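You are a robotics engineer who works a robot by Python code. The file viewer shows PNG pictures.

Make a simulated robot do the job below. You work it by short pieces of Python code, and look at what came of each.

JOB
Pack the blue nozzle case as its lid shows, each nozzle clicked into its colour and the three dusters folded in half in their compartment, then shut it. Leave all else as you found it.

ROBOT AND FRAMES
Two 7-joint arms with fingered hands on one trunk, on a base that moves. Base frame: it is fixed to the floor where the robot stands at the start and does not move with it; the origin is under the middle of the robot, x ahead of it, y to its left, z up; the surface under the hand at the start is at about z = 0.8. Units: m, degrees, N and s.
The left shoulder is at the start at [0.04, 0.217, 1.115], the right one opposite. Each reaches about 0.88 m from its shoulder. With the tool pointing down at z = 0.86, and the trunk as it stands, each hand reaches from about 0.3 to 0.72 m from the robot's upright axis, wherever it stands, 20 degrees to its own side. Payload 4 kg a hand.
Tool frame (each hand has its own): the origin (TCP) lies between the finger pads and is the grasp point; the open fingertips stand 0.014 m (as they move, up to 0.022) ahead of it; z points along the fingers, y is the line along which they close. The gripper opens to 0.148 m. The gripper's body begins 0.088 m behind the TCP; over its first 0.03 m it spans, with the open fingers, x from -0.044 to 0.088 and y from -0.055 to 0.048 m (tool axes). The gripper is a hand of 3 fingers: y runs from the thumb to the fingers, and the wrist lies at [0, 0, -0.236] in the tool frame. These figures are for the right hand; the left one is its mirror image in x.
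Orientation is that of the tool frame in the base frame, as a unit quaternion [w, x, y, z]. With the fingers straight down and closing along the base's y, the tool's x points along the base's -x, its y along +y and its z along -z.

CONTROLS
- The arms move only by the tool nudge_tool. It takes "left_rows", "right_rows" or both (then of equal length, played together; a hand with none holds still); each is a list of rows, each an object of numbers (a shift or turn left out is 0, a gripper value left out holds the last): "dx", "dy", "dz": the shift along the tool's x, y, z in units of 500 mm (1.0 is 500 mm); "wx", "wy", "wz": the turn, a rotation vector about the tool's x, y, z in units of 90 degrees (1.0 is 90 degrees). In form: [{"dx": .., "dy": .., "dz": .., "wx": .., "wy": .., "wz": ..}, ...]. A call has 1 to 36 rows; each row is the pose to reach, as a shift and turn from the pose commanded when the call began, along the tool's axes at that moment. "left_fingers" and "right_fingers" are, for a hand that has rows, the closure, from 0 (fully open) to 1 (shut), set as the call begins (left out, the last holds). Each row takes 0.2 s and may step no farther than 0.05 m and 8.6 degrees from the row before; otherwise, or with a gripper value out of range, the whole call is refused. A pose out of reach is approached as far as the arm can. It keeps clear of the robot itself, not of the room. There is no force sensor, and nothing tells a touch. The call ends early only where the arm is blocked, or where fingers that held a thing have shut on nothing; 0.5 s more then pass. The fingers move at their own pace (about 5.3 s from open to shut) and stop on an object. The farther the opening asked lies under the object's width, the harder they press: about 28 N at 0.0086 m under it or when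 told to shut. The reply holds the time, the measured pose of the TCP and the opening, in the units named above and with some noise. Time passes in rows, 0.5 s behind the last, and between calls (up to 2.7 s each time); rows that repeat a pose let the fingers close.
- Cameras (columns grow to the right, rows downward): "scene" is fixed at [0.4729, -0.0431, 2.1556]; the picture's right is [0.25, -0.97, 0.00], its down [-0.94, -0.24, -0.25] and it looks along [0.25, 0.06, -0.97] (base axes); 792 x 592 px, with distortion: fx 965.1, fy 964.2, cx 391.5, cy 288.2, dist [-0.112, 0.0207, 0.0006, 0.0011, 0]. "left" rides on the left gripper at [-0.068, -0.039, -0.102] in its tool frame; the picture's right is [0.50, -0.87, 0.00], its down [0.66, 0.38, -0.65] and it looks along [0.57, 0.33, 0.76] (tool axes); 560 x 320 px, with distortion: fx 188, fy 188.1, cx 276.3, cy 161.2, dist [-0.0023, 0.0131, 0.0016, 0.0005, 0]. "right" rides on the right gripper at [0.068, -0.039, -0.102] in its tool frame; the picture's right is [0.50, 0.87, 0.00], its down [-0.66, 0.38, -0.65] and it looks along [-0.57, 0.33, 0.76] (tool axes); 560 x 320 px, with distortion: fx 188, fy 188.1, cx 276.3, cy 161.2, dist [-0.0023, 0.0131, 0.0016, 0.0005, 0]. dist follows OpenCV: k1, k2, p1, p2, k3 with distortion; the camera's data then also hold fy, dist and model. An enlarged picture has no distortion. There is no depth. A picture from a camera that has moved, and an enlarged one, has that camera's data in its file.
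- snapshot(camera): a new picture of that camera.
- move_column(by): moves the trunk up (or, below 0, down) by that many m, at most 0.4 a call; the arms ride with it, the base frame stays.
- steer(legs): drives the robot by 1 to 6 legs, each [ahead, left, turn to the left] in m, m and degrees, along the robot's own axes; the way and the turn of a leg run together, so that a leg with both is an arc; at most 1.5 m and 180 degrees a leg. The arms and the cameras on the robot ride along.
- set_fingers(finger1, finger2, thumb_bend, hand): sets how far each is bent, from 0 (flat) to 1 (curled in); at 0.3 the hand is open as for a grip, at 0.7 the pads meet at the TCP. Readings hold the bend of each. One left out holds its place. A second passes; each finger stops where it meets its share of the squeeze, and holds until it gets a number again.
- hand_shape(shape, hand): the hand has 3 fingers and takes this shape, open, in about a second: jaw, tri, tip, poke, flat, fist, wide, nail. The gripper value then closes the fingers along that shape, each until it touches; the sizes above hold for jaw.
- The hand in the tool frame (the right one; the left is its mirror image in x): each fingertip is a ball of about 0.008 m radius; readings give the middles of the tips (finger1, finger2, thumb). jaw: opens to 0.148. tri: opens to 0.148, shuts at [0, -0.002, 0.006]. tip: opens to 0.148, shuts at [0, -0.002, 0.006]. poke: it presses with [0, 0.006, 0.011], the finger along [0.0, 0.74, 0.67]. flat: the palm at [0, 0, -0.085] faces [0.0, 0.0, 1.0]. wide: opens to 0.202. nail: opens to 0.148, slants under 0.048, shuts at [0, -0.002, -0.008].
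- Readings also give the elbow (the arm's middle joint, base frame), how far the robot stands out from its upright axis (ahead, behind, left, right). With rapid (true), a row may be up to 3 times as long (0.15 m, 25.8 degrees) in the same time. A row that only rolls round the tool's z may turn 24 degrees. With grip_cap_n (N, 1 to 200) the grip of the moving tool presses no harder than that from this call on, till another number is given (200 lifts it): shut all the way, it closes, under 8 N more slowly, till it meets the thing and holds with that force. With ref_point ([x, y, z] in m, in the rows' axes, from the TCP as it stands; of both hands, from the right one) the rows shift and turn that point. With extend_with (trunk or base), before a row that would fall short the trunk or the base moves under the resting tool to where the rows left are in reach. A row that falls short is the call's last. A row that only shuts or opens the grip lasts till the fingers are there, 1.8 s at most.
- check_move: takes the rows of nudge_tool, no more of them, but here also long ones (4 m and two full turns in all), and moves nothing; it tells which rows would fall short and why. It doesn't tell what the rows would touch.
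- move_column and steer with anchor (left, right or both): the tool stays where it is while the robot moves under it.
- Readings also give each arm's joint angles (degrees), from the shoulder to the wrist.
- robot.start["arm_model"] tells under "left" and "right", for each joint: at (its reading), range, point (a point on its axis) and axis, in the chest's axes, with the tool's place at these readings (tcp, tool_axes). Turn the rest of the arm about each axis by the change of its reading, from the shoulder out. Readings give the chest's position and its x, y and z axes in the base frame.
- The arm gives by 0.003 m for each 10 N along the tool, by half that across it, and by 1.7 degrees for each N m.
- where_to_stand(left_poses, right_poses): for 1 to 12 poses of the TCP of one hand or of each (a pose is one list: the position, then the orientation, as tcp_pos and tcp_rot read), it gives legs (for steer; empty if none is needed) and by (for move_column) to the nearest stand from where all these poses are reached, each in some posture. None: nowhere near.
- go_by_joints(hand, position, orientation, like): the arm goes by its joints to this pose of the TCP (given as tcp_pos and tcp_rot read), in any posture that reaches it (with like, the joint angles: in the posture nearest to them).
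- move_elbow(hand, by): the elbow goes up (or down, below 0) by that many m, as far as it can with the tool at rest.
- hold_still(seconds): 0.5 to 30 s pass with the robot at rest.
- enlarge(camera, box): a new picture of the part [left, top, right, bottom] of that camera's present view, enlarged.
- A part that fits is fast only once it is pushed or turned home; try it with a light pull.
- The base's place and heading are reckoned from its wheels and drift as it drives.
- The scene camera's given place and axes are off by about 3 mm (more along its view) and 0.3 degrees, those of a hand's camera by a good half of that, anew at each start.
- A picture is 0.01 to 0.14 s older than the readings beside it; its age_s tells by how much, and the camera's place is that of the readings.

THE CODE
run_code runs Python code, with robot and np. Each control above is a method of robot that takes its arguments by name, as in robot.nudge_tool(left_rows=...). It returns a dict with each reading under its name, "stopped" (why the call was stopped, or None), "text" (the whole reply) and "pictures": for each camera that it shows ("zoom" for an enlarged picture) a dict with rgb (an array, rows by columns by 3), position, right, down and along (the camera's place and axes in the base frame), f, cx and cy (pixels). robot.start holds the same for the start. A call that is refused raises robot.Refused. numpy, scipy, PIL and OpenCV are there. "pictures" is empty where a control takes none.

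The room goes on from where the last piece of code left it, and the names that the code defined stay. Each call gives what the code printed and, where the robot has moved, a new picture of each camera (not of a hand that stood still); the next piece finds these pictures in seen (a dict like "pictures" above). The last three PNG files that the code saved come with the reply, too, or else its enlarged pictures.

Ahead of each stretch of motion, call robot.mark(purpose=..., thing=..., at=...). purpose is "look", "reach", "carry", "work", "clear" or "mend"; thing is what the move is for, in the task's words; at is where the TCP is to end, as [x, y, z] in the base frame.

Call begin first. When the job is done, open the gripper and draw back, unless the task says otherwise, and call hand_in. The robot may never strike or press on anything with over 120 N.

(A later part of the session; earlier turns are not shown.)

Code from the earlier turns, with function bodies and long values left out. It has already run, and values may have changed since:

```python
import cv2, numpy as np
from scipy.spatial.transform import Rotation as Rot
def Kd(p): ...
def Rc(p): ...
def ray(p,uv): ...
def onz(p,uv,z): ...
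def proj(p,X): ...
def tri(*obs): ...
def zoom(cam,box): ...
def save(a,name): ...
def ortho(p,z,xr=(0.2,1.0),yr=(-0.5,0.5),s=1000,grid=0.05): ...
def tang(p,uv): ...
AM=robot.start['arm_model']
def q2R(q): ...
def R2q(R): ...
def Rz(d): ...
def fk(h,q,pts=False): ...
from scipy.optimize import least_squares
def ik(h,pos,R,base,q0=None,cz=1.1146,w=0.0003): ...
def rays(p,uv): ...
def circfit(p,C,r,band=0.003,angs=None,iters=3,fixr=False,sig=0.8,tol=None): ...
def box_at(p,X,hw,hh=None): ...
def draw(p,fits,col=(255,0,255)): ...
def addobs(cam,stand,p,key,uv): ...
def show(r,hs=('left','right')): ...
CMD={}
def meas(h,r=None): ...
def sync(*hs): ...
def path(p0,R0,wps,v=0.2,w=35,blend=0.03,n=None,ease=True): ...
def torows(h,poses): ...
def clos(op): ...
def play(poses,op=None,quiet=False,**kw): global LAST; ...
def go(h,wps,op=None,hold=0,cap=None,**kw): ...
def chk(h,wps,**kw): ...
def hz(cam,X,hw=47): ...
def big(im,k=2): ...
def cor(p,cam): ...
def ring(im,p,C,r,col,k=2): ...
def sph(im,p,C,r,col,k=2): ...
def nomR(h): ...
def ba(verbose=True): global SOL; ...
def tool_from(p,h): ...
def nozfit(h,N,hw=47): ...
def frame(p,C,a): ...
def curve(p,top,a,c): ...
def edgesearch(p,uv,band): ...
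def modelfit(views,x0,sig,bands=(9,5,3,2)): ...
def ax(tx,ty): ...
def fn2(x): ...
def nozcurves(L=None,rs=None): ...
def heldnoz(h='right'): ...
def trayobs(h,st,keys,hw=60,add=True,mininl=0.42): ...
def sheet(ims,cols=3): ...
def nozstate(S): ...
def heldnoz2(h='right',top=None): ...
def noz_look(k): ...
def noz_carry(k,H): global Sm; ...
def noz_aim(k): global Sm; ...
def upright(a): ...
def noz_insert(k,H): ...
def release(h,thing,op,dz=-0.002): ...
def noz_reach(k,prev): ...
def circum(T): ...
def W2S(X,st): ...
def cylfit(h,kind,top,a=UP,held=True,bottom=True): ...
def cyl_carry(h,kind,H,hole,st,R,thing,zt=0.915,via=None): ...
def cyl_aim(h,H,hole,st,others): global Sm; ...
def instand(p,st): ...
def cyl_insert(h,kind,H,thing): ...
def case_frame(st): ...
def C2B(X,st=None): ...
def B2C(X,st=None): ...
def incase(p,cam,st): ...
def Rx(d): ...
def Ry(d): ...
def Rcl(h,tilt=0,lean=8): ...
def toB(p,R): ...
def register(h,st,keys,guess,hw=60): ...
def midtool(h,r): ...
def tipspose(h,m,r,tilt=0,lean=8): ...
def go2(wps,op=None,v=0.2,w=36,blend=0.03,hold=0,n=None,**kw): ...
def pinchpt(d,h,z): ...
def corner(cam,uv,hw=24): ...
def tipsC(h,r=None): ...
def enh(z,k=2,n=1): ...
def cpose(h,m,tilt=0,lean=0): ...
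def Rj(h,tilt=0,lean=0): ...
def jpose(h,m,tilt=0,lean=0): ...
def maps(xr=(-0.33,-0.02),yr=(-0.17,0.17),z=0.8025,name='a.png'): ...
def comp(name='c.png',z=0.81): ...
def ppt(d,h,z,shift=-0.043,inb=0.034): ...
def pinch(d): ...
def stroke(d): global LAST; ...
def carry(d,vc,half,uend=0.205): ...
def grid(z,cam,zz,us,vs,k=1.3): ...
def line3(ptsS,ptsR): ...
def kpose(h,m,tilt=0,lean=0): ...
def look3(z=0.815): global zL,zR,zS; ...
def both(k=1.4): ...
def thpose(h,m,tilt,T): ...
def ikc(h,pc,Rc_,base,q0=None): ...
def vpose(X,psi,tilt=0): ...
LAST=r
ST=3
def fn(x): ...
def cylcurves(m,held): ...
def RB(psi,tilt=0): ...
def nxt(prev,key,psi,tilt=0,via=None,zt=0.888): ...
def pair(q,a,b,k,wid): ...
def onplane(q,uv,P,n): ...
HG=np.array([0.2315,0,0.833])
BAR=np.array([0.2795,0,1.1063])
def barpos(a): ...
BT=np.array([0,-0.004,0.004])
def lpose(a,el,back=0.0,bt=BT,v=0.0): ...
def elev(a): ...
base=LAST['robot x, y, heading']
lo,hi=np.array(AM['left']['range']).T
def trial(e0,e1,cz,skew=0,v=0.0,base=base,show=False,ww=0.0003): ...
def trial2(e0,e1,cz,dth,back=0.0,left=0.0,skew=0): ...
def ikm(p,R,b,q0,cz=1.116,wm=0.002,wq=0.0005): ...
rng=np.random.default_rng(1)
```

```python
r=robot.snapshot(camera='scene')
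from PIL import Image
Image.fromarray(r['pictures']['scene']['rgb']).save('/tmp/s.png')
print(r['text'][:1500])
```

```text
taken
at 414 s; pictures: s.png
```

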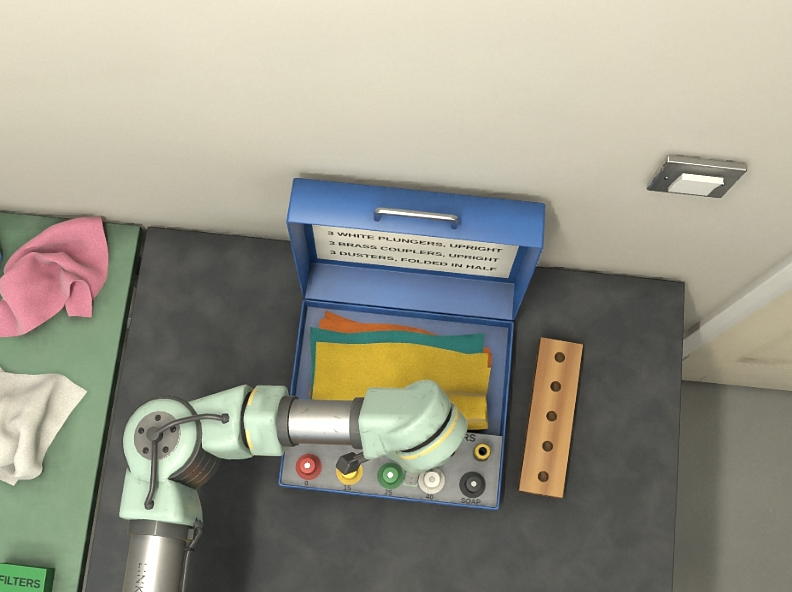

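```python
def lpose2(a,el,back=0.0,sk=-15,bt=BT,v=0.0):
    R=Rj('left',90-el)@Ry(sk); return toB(barpos(a)+[0,v,0]-R@(bt+[0,0,back]),R)
print(CMD['left'][0], meas('left')[0], LAST['chest position'])
def chk(wps):
    r=robot.check_move(left_rows=torows('left',wps)); print(r['text'][:900]); return r
for sk,e0,e1 in [(-15,55,42),(-10,55,45),(-15,55,35)]:
    wps=[vpose([0.08,-0.01,1.0],130,10), vpose([0.17,0,1.135],102,24), lpose2(0,e0,0.05,sk), lpose2(0,e0,0,sk)]
    wps+=[lpose2(a,e0+(e1-e0)*a/96,0,sk) for a in np.arange(6,97,6)]
    print(sk,e0,e1); r=chk(wps)
p,R=lpose2(0,55); print(B2C(p), (Rz(case_frame(ST)[1]).T@R).round(2))
```

```text
[ 0.6063 -0.0312  0.8996] [ 0.6055 -0.0318  0.8998] [-0.0319, 0.0339, 1.1166]
-15 55 42
every row is in reach
left fingertips at the last pose, as now bent (base frame): [[0.495, -0.002, 0.842], [0.51, -0.043, 0.834], [0.527, -0.019, 0.866]]
-10 55 45
every row is in reach
left fingertips at the last pose, as now bent (base frame): [[0.496, -0.002, 0.841], [0.508, -0.044, 0.836], [0.528, -0.019, 0.865]]
-15 55 35
every row is in reach
left fingertips at the last pose, as now bent (base frame): [[0.496, -0.002, 0.84], [0.512, -0.042, 0.834], [0.526, -0.019, 0.868]]
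[ 0.274  -0.001   1.1072] [[ 0.15 -0.82  0.55]
 [-0.97  0.    0.26]
 [-0.21 -0.57 -0.79]]
at 414 s; pictures: scene
```

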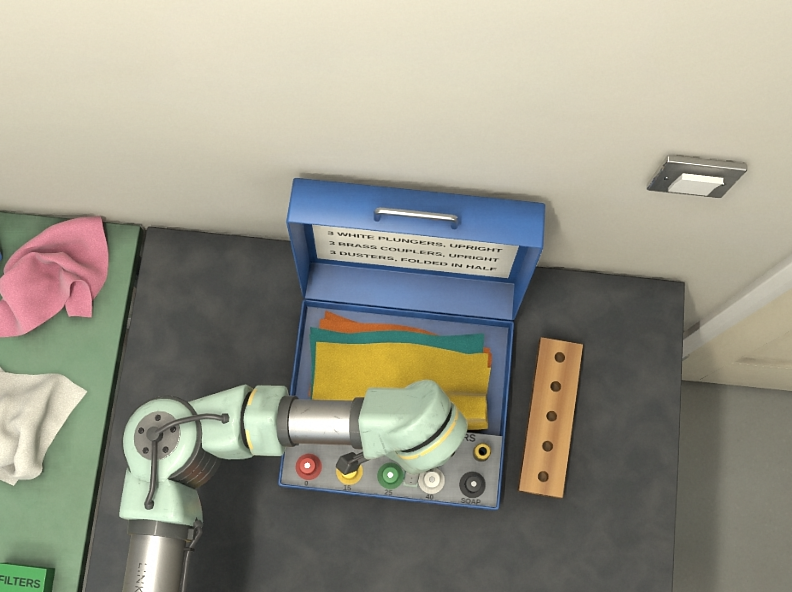

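```python
for sk,e0,e1 in [(-10,55,40),(-10,52,36),(-6,55,42),(-6,52,38),(-3,52,42)]:
    wps=[vpose([0.08,-0.01,1.0],130,10), vpose([0.17,0,1.135],102,24), lpose2(0,e0,0.05,sk), lpose2(0,e0,0,sk)]
    wps+=[lpose2(a,e0+(e1-e0)*a/96,0,sk) for a in np.arange(6,97,6)]
    wps+=[lpose2(96,e1,0.03,sk)]
    print(sk,e0,e1); r=chk(wps)
print(tipsC('left'))
```

```text
-10 55 40
every row is in reach
left fingertips at the last pose, as now bent (base frame): [[0.475, -0.01, 0.859], [0.487, -0.052, 0.854], [0.505, -0.027, 0.886]]
-10 52 36
every row is in reach
left fingertips at the last pose, as now bent (base frame): [[0.475, -0.01, 0.857], [0.487, -0.052, 0.852], [0.503, -0.028, 0.885]]
-6 55 42
every row is in reach
left fingertips at the last pose, as now bent (base frame): [[0.476, -0.008, 0.859], [0.486, -0.051, 0.856], [0.506, -0.025, 0.886]]
-6 52 38
every row is in reach
left fingertips at the last pose, as now bent (base frame): [[0.476, -0.008, 0.857], [0.486, -0.051, 0.854], [0.504, -0.026, 0.886]]
-3 52 42
every row is in reach
left fingertips at the last pose, as now bent (base frame): [[0.477, -0.006, 0.859], [0.485, -0.049, 0.857], [0.506, -0.024, 0.886]]
[[ 0.0193 -0.0254  0.8933]
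 [ 0.0576 -0.0478  0.894 ]
 [ 0.0575 -0.0042  0.8949]]
at 414 s; pictures: scene
```

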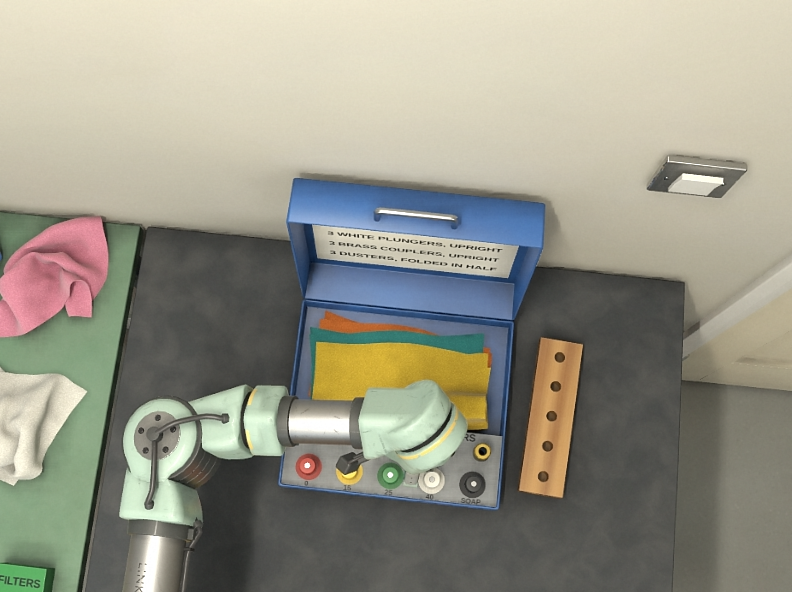

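```python
SK=-6
z0=robot.snapshot(camera='left')['pictures']['left']
Image.fromarray(z0['rgb']).resize((1120,640),Image.BICUBIC).save('/tmp/l0.png')
pre=lpose2(0,55,0.035,SK,np.array([0,-0.006,0.004]))
robot.mark(purpose='reach',thing='lid handle of the blue nozzle case',at=[float(x) for x in lpose2(0,55,0,SK)[0]])
r=go('left',[vpose([0.08,-0.01,1.0],130,10), vpose([0.17,0,1.135],104,24), pre],op=0.036,cap=10,v=0.2,blend=0.06)
print(tipsC('left'))
```

```text
left t 417.0 rows 12 at [0.8074 0.0195 1.1351] err mm [-0.1 -1.2  0.5] deg [0.18 0.12 0.04] open 0.0358 q [ 123.   51. -110.   59. -147.  114.   20.] chest z 1.1159
[[ 0.2434  0.0175  1.1251]
 [ 0.246  -0.0267  1.1208]
 [ 0.2755 -0.005   1.1445]]
at 417 s; pictures: scene, left, l0.png
```

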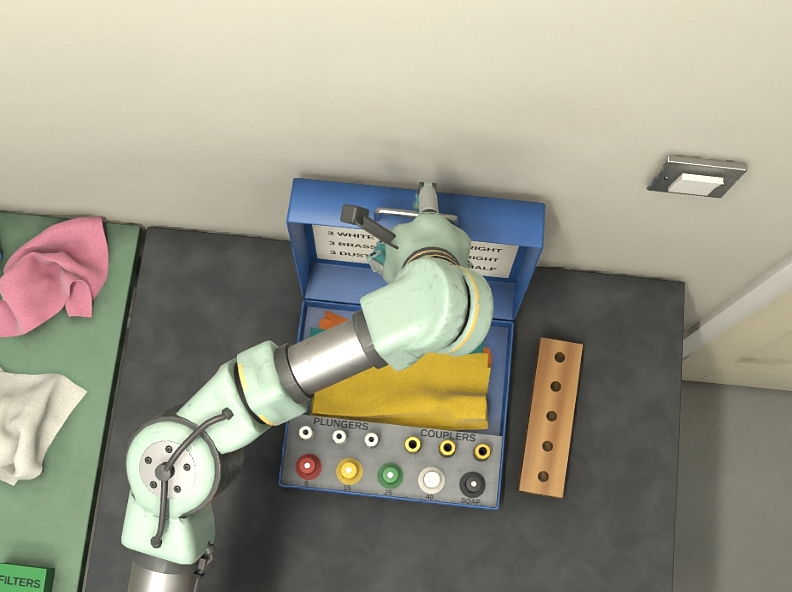

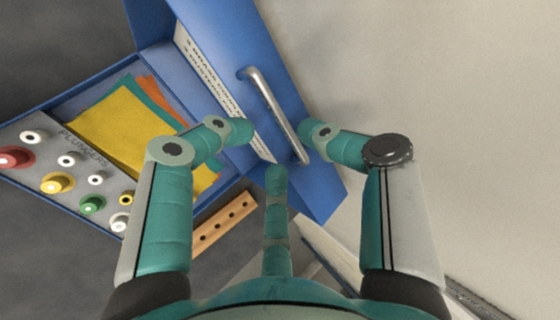

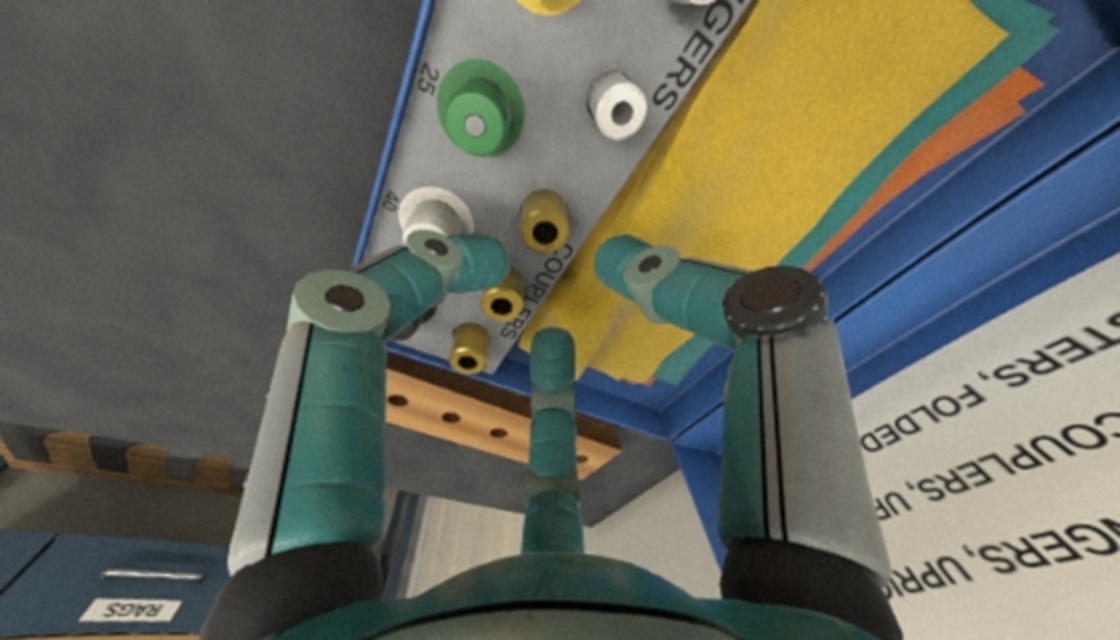

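```python
zs=zoom('scene',[265,290,535,520]); Image.fromarray(zs['rgb']).save('/tmp/a.png')
zl=zoom('left',[190,40,370,200]); q=incase(zl,'left',ST)
im=np.ascontiguousarray(zl['rgb']).copy()
for v in np.arange(-0.04,0.041,0.01):
    p=proj(q,BAR+[0,v,0]); cv2.circle(im,(int(p[0]),int(p[1])),3,(255,0,255),-1)
for v in np.arange(-0.15,0.151,0.02):
    p=proj(q,[0.261,v,1.086]); cv2.circle(im,(int(p[0]),int(p[1])),3,(255,255,0),-1)
    p=proj(q,[0.318,v,1.081]); cv2.circle(im,(int(p[0]),int(p[1])),3,(0,255,0),-1)
for t in tipsC('left'):
    p=proj(q,t); cv2.circle(im,(int(p[0]),int(p[1])),4,(255,0,0),-1)
Image.fromarray(im).save('/tmp/b.png'); print(im.shape,q['position'])
```

```text
(318, 560, 3) [0.2222 0.0521 1.2472]
at 417 s; pictures: a.png, b.png
```

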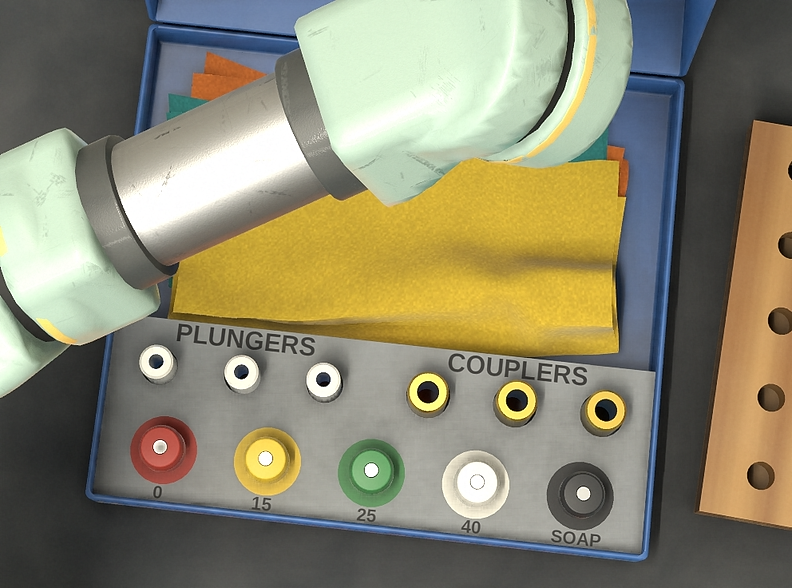

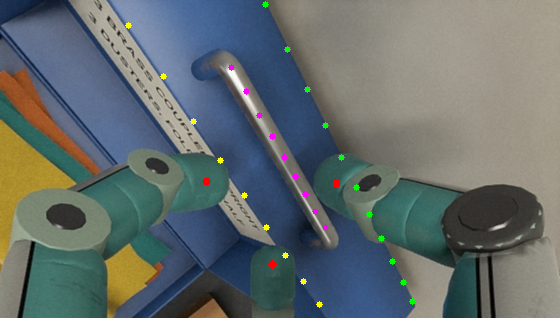

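```python
g0=lpose2(0,55,0.0,SK,np.array([0,-0.0055,0.005]))
r=go('left',[g0],op=0.030,v=0.08)
print(tipsC('left'))
g1=lpose2(0,55,0.0,SK,np.array([0,-0.004,0.0035]))
r=go('left',[g1],op=0.0,cap=10,hold=3)
print(tipsC('left'), r['left_fingertips'])
zl=zoom('left',[190,60,370,200]); Image.fromarray(zl['rgb']).resize((1120,int(zl['rgb'].shape[0]*1120/zl['rgb'].shape[1]))).save('/tmp/b.png')
```

```text
left t 418.6 rows 5 at [0.8254 0.0254 1.111 ] err mm [-1.1 -1.8  3.8] deg [-0.13 -0.09  0.01] open 0.0304 q [ 119.   52. -108.   56. -146.  110.   21.] chest z 1.1159
[[ 0.2637  0.0173  1.1024]
 [ 0.2663 -0.0186  1.1015]
 [ 0.2927 -0.0014  1.1192]]
left t 420.0 rows 4 at [0.8284 0.0261 1.1071] err mm [-0.2 -1.6  0.2] deg [0.09 0.01 0.09] open 0.0035 q [ 119.   52. -108.   55. -146.  109.   21.] chest z 1.1159
[[ 0.2746  0.0049  1.1019]
 [ 0.2749 -0.0075  1.1005]
 [ 0.2883 -0.001   1.1102]] [[-0.0063, 0.0023, 0.0054], [0.0062, 0.0029, 0.0054], [-0.0003, -0.0136, 0.0058]]
at 420 s; pictures: scene, left, b.png
```

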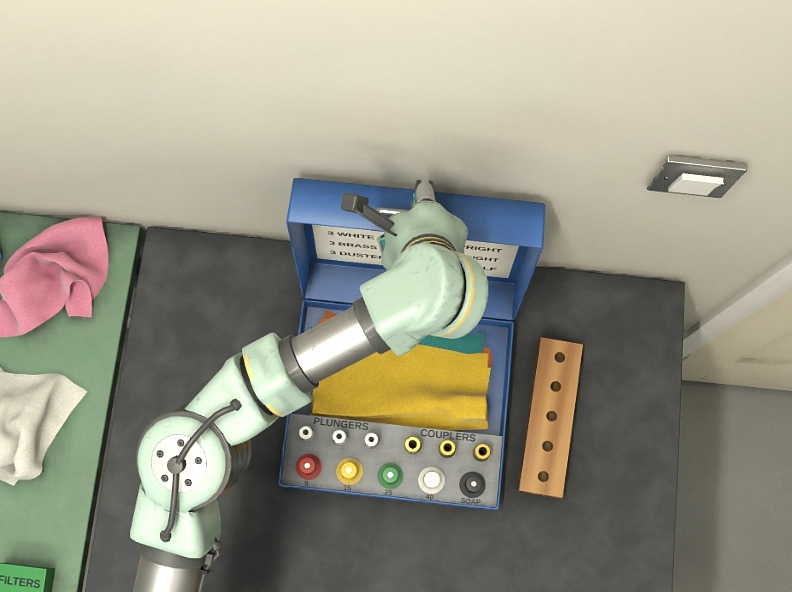

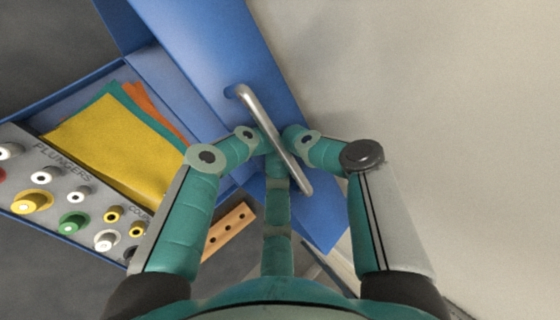

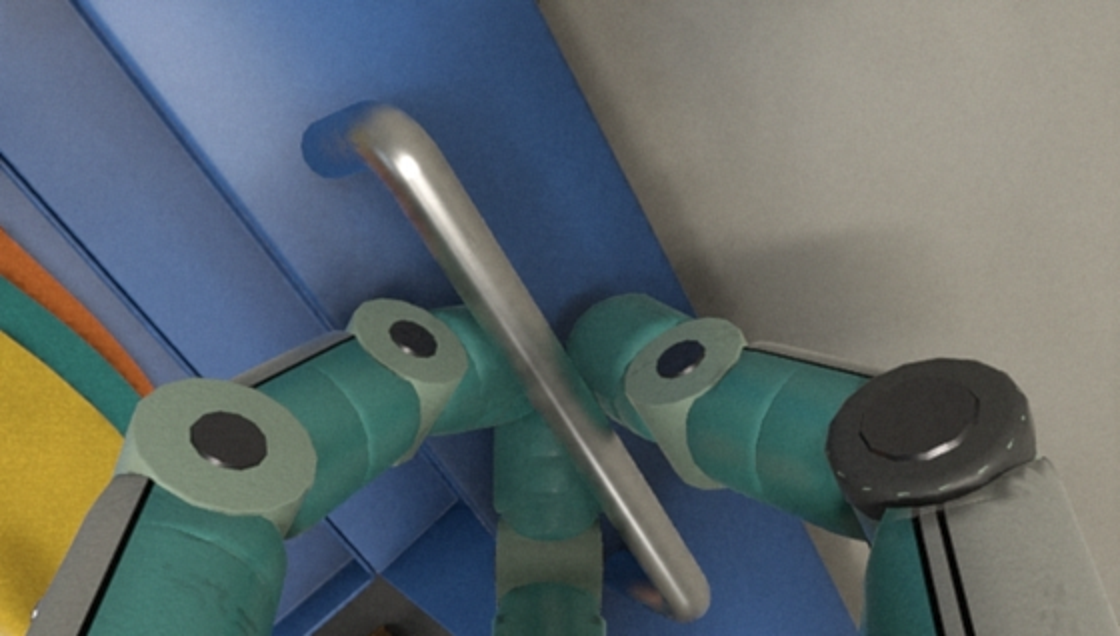

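```python
q2=incase(zl,'left',ST)
print(zl['rgb'].shape)
k=1120/zl['rgb'].shape[1]
# present picture: bar centre line and ends
obs_now=[(383,128),(690,595)]
obs_pre=[(225,59),(331,243)]
for a,b in zip(obs_pre,obs_now):
    print(tri((q,a),(q2,(b[0]/k,b[1]/k))))
# scene picture from before the hand came
sc=Image.open('/tmp/s.png').crop((360,190,480,245)).resize((960,440),Image.BICUBIC); sc.save('/tmp/a.png')
zs=zoom('scene',[270,160,560,330]); qs=incase(zs,'scene',ST); im=np.ascontiguousarray(zs['rgb']).copy()
for v in (-0.15,0.15):
    for P in ([0.261,v,1.086],[0.318,v,1.081],[0.2315,v,0.833]):
        p=proj(qs,P); cv2.circle(im,(int(p[0]),int(p[1])),2,(255,255,0),-1)
Image.fromarray(im).save('/tmp/c.png')
p,R=meas('left'); print(B2C(p), B2C(p+R@np.array([0,-0.0055,-0.004])))
```

```text
(318, 560, 3)
(array([0.2759, 0.0443, 1.1132]), [0.0005, 0.0005])
(array([ 0.279 , -0.0502,  1.1044]), [0.0001, 0.0001])
[ 0.2738 -0.0019  1.1071] [ 0.2761 -0.0023  1.1135]
at 420 s; pictures: a.png, c.png
```

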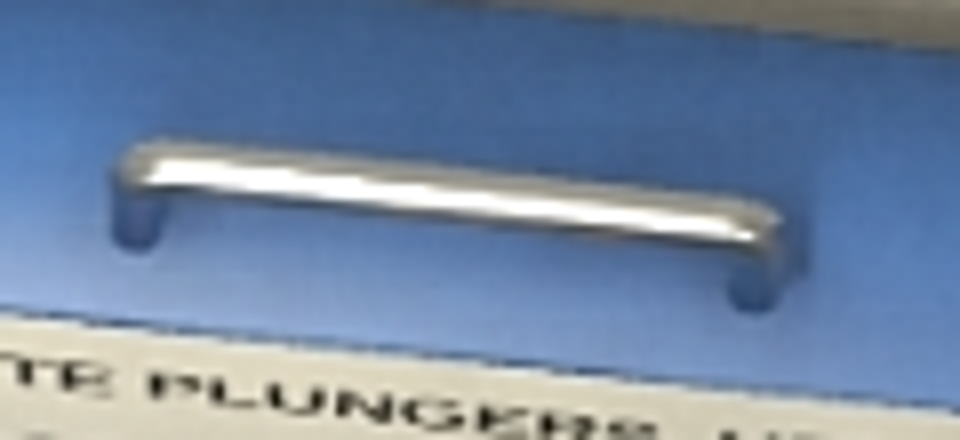

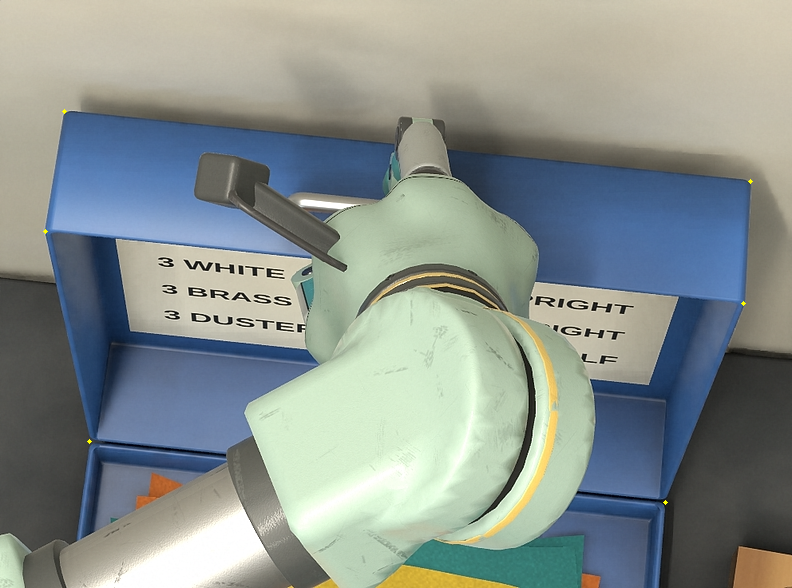

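```python
BAR=np.array([0.2765,0,1.112])
p0,R0=CMD['left']; bt2=R0.T@(C2B(BAR)-p0); print(bt2)
def arc(a,back=0.0): return lpose2(a,55-15*a/96,back,SK,bt2)
print((arc(0)[0]-p0)*1000, barpos(96))
def eased(a0,a1,n):
    w=np.minimum(1,np.minimum(np.arange(n)+0.7,n-np.arange(n)-0.5)/2.5); return a0+(a1-a0)*np.cumsum(w)/w.sum()
robot.mark(purpose='work',thing='lid of the blue nozzle case',at=[float(x) for x in arc(96)[0]])
r=play({'left':[arc(a) for a in eased(0,50,11)]})
print(r['left_fingertips'])
zl=zoom('left',[190,60,370,200]); Image.fromarray(zl['rgb']).resize((1120,636)).save('/tmp/b.png')
```

```text
[-0.0007 -0.0048 -0.0029]
[0. 0. 0.] [-0.0507  0.      0.8486]
left t 422.6 rows 11 at [ 0.6029 -0.0078  1.0403] err mm [ 0.8 -0.8 -1.1] deg [-0.    0.05  0.04] open 0.0016 q [ 131.   57. -123.  122. -156.  132.   66.] chest z 1.1166
[[-0.0058, 0.0022, 0.0062], [0.0052, 0.0011, 0.0058], [0.0007, -0.0102, 0.0058]]
at 423 s; pictures: scene, left, b.png
```

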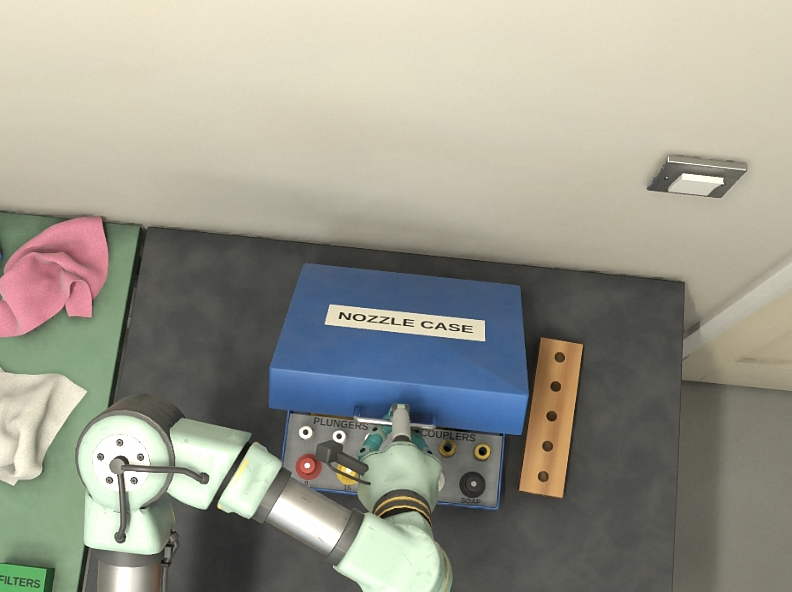

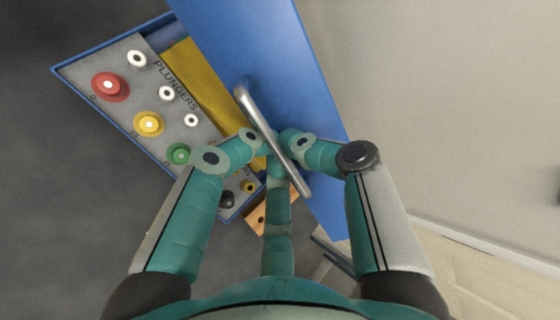

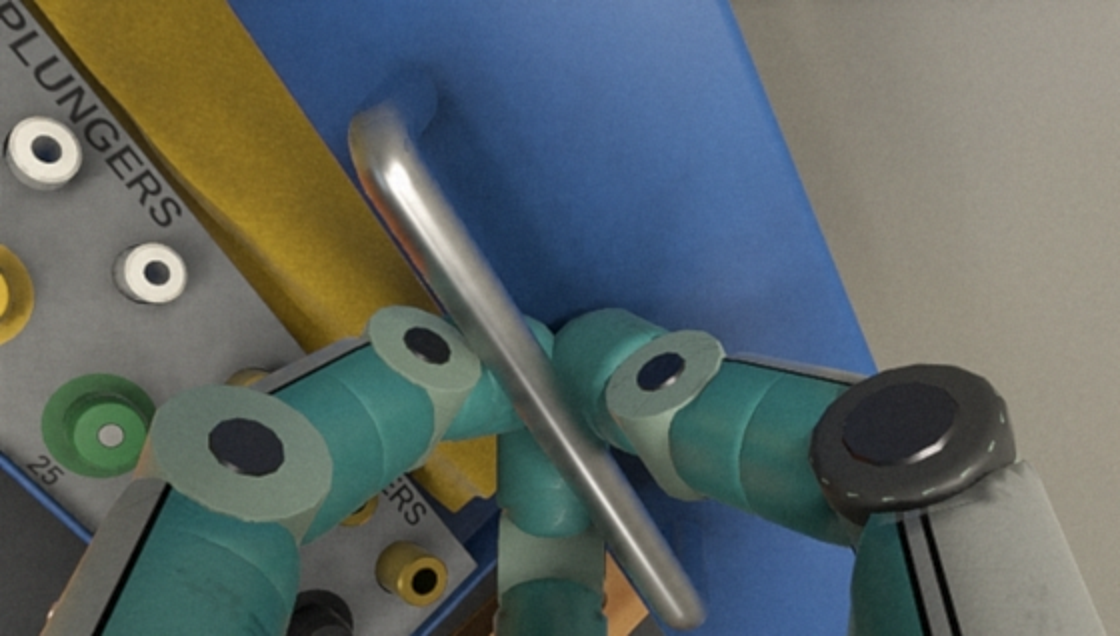

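```python
def arc2(a,back=0.0):
    p,R=arc(a,back); rad=barpos(a)-HG; rad/=np.linalg.norm(rad)
    return p+Rz(case_frame(ST)[1])@rad*0.002*min(1,(a-50)/30),R
aa=list(eased(50,95.5,12))
r=play({'left':[arc2(a) for a in aa]})
print(r['left_fingertips'],tipsC('left'))
zl=zoom('left',[130,20,430,220]); Image.fromarray(zl['rgb']).resize((1120,int(zl['rgb'].shape[0]*2))).save('/tmp/b.png')
zs=zoom('scene',[250,260,550,540]); Image.fromarray(zs['rgb']).save('/tmp/c.png')
```

```text
left t 425.6 rows 12 at [ 0.5056 -0.0226  0.8447] err mm [ 0.9 -0.7 -0.9] deg [0.22 0.03 0.09] open 0.0013 q [ 108.   32. -145.  136. -164.  122.  125.] chest z 1.1153
[[-0.0055, 0.0027, 0.0053], [0.0059, 0.0008, 0.0065], [0.0007, -0.0102, 0.0058]] [[-0.0508  0.0048  0.8396]
 [-0.0477 -0.0064  0.8395]
 [-0.0416 -0.0013  0.8487]]
at 426 s; pictures: scene, left, b.png, c.png
```

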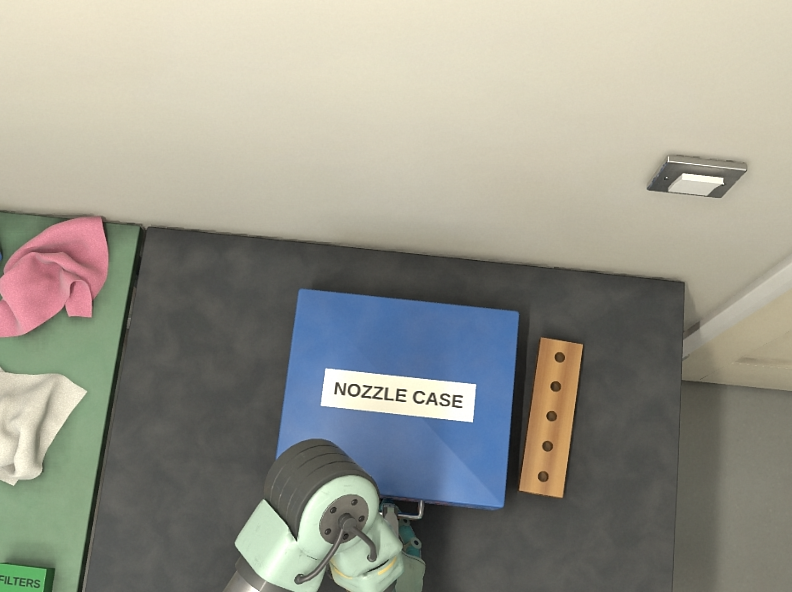

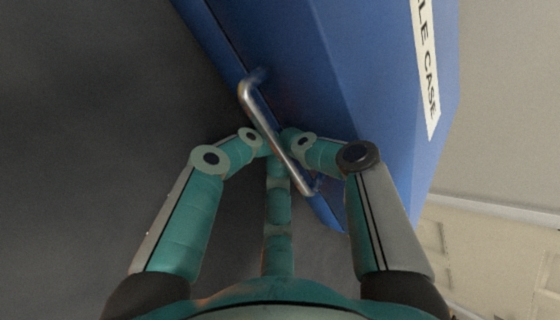

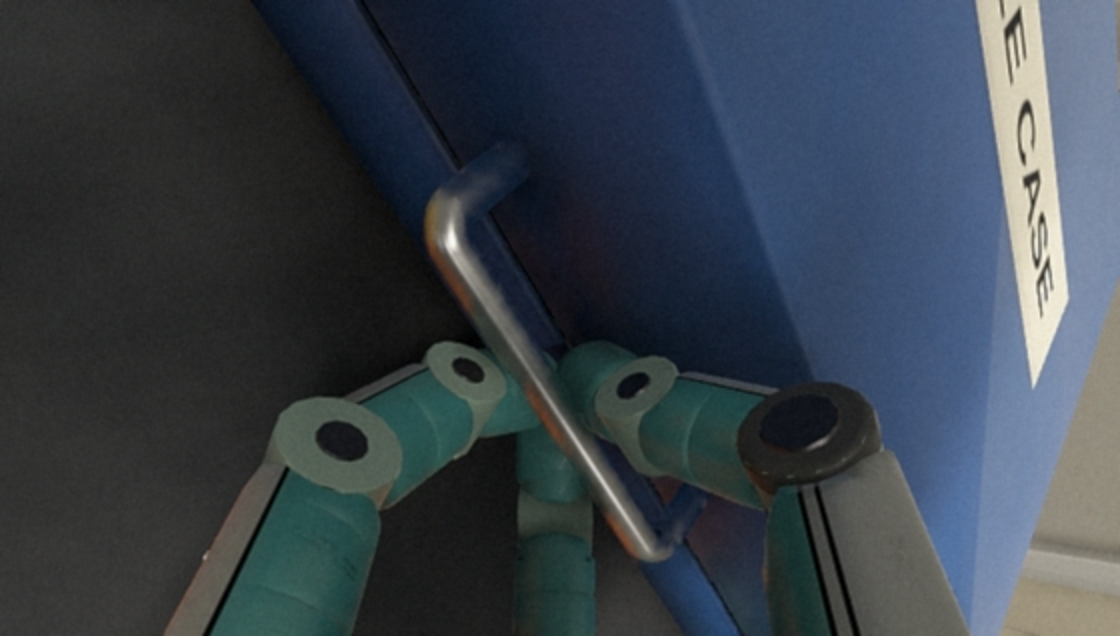

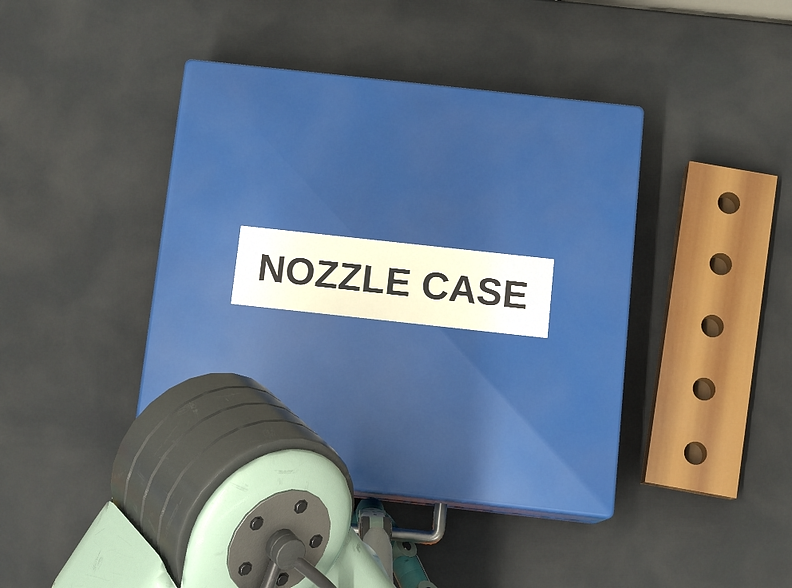

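```python
zA=zoom('left',[165,0,285,110]); 
def gam(z,g=0.55,k=2):
    im=np.clip(255*(z['rgb']/255.)**g,0,255).astype(np.uint8); return cv2.resize(im,None,fx=k,fy=k,interpolation=cv2.INTER_CUBIC)
qA=incase(zA,'left',ST); im=gam(zA)
for v in np.arange(0.04,0.151,0.02):
    for zz,c in ((0.833,(255,0,255)),(0.8,(0,255,0)),(0.89,(255,255,0))):
        p=proj(qA,[-0.027,v,zz])*2; cv2.circle(im,(int(p[0]),int(p[1])),2,c,-1)
Image.fromarray(im).save('/tmp/a.png')
zB=zoom('left',[285,160,375,245]); Image.fromarray(gam(zB)).save('/tmp/b.png')
zC=zoom('scene',[400,470,520,530]); Image.fromarray(gam(zC,0.7,1.4)).save('/tmp/c.png')
```

```text
at 426 s; pictures: a.png, b.png, c.png
```

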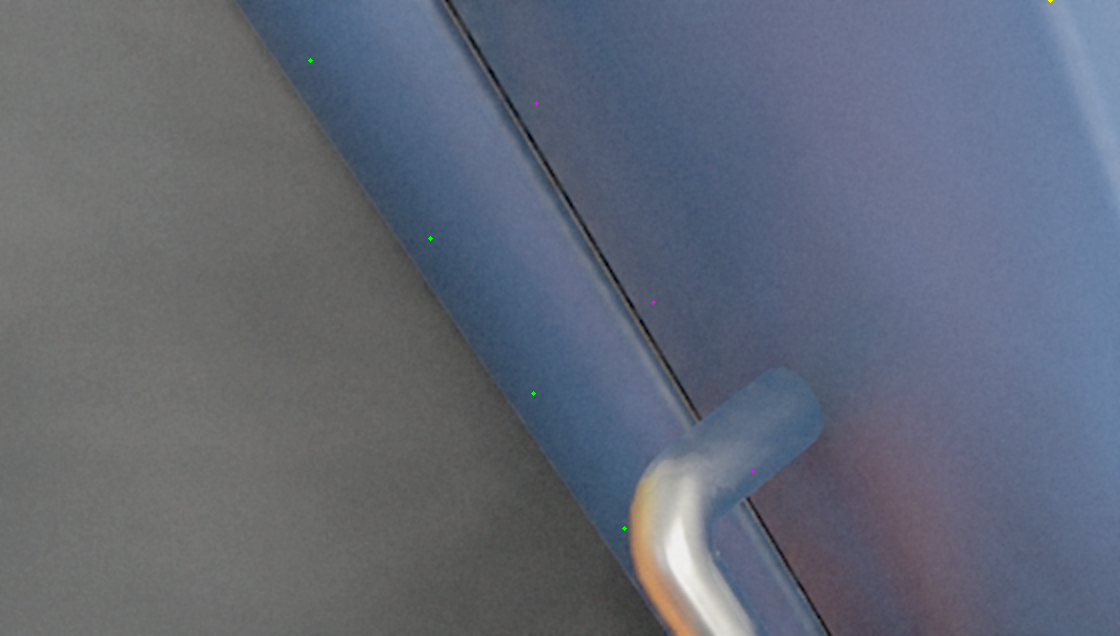

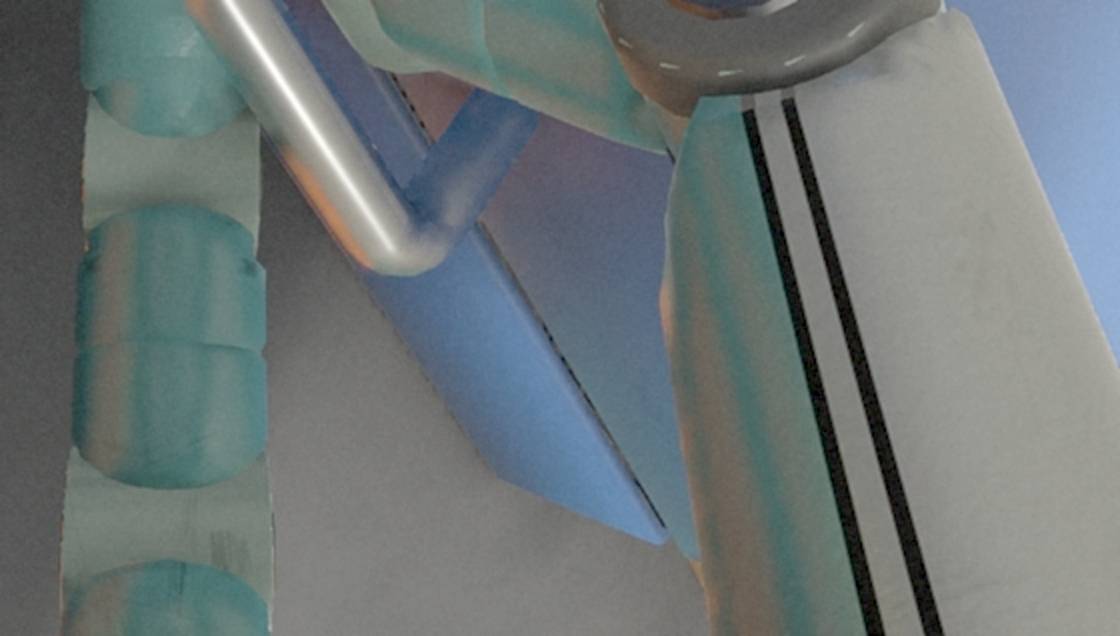

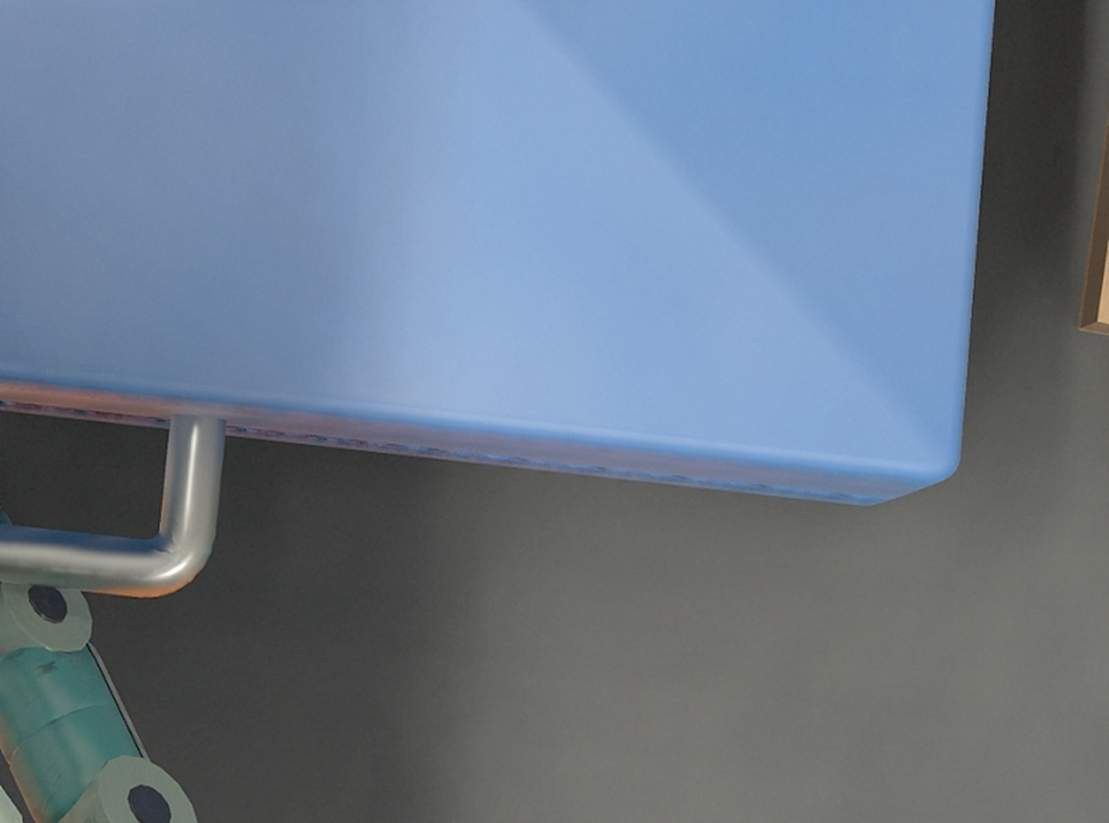

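```python
p1,R1=CMD['left']; pm0=meas('left')[0]
r=play({'left':[(p1+[0,0,-0.002],R1),(p1+[0,0,-0.004],R1)]})
print(r['left_fingertips'],tipsC('left'), (meas('left')[0]-pm0)*1000)
zA2=zoom('left',[165,0,285,110]); qA2=incase(zA2,'left',ST); im=gam(zA2)
for v in np.arange(0.04,0.151,0.02):
    for zz,c in ((0.833,(255,0,255)),(0.8,(0,255,0)),(0.89,(255,255,0))):
        p=proj(qA2,[-0.027,v,zz])*2; cv2.circle(im,(int(p[0]),int(p[1])),2,c,-1)
Image.fromarray(im).save('/tmp/a.png')
zB2=zoom('left',[285,160,375,245]); Image.fromarray(gam(zB2)).save('/tmp/b.png')
```

```text
left t 426.3 rows 2 at [ 0.5054 -0.0224  0.8414] err mm [ 0.7 -0.5 -0.2] deg [0.22 0.03 0.09] open 0.0013 q [ 108.   32. -145.  135. -164.  122.  125.] chest z 1.1153
[[-0.0055, 0.0027, 0.0053], [0.0059, 0.0008, 0.0065], [-0.0002, -0.0109, 0.0046]] [[-0.0509  0.0051  0.8363]
 [-0.0479 -0.0062  0.8362]
 [-0.0423 -0.0003  0.8468]] [-0.2  0.2 -3.3]
at 426 s; pictures: scene, left, a.png, b.png
```

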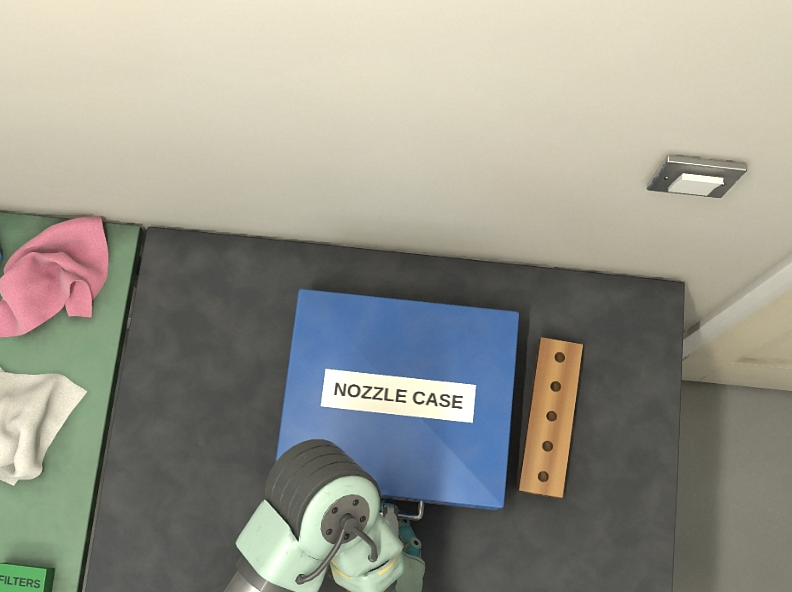

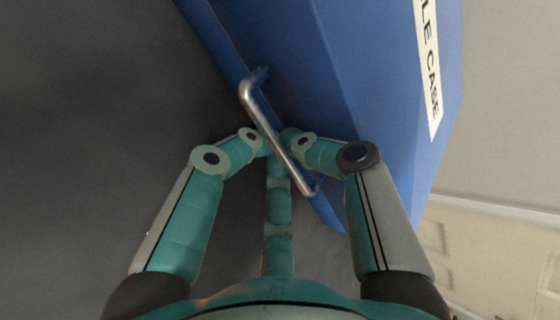

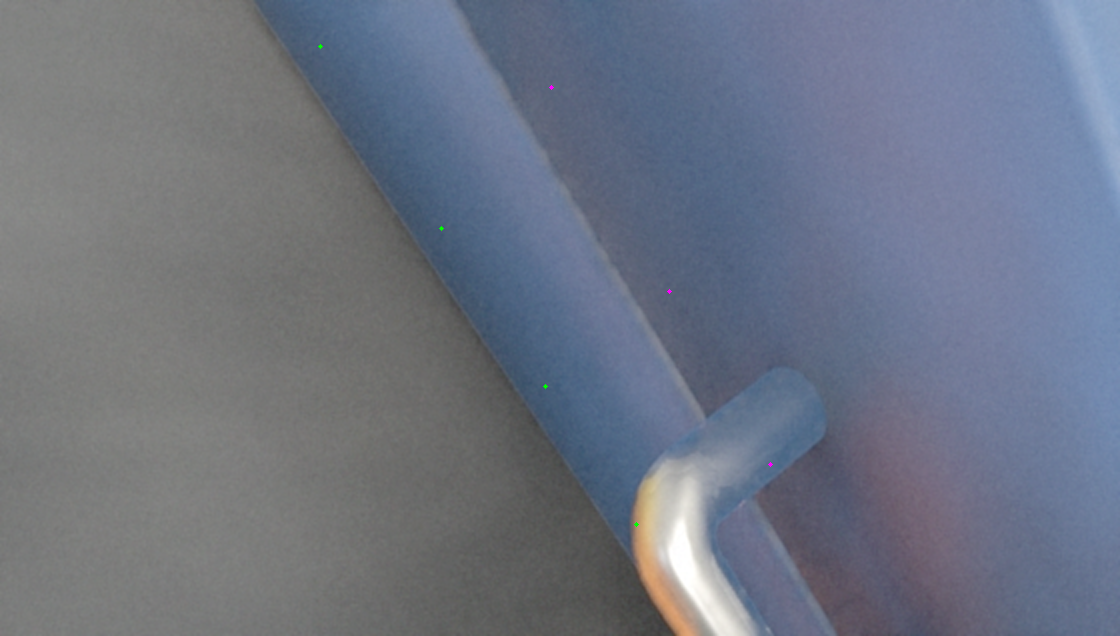

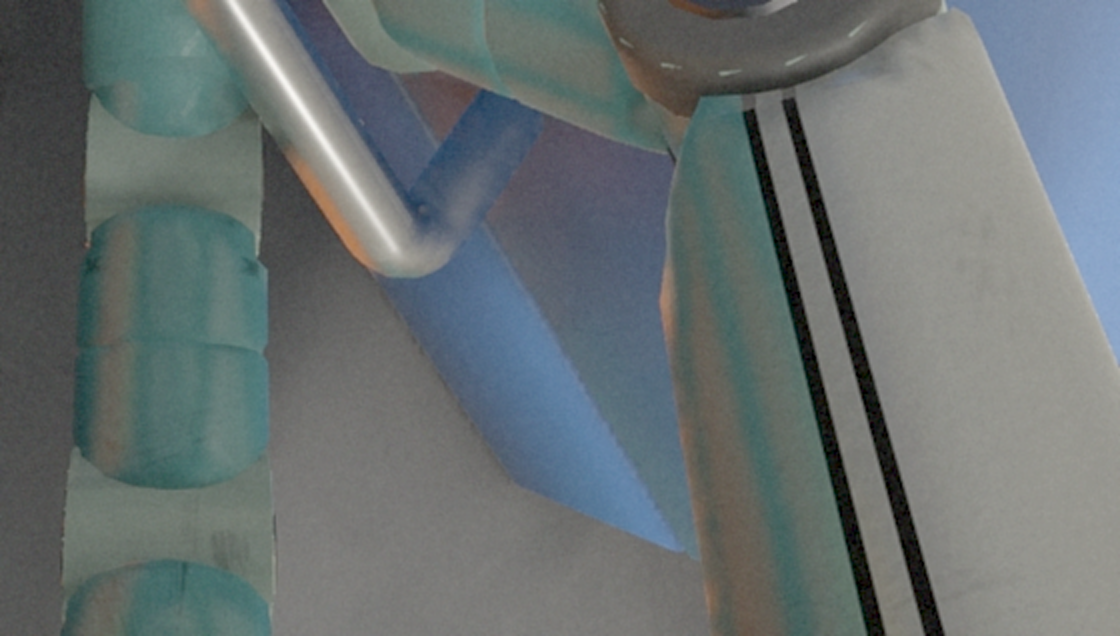

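```python
p2,R2=CMD['left']; pm0=meas('left')[0]
r=play({'left':[(p2+[0,0,-0.0015],R2),(p2+[0,0,-0.003],R2)]},grip_cap_n=20)
print(r['left_fingertips'],tipsC('left'), (meas('left')[0]-pm0)*1000)
zA3=zoom('left',[165,0,285,110]); qA3=incase(zA3,'left',ST); im=gam(zA3)
for v in np.arange(0.04,0.151,0.02):
    for zz,c in ((0.833,(255,0,255)),(0.8,(0,255,0)),(0.89,(255,255,0))):
        p=proj(qA3,[-0.027,v,zz])*2; cv2.circle(im,(int(p[0]),int(p[1])),2,c,-1)
Image.fromarray(im).save('/tmp/a.png')
zB3=zoom('left',[285,160,375,245]); Image.fromarray(gam(zB3)).save('/tmp/b.png')
```

```text
left t 427.0 rows 2 at [ 0.5057 -0.0223  0.8398] err mm [ 1.  -0.4  1.2] deg [0.22 0.03 0.09] open 0.0018 q [ 107.   32. -145.  135. -164.  122.  125.] chest z 1.1153
[[-0.0051, -0.0002, 0.0043], [0.005, -0.0006, 0.0048], [-0.0002, -0.0109, 0.0046]] [[-0.0495  0.0046  0.8376]
 [-0.048  -0.0054  0.8368]
 [-0.042  -0.0003  0.8452]] [ 0.3  0.1 -1.6]
at 427 s; pictures: scene, a.png, b.png
```

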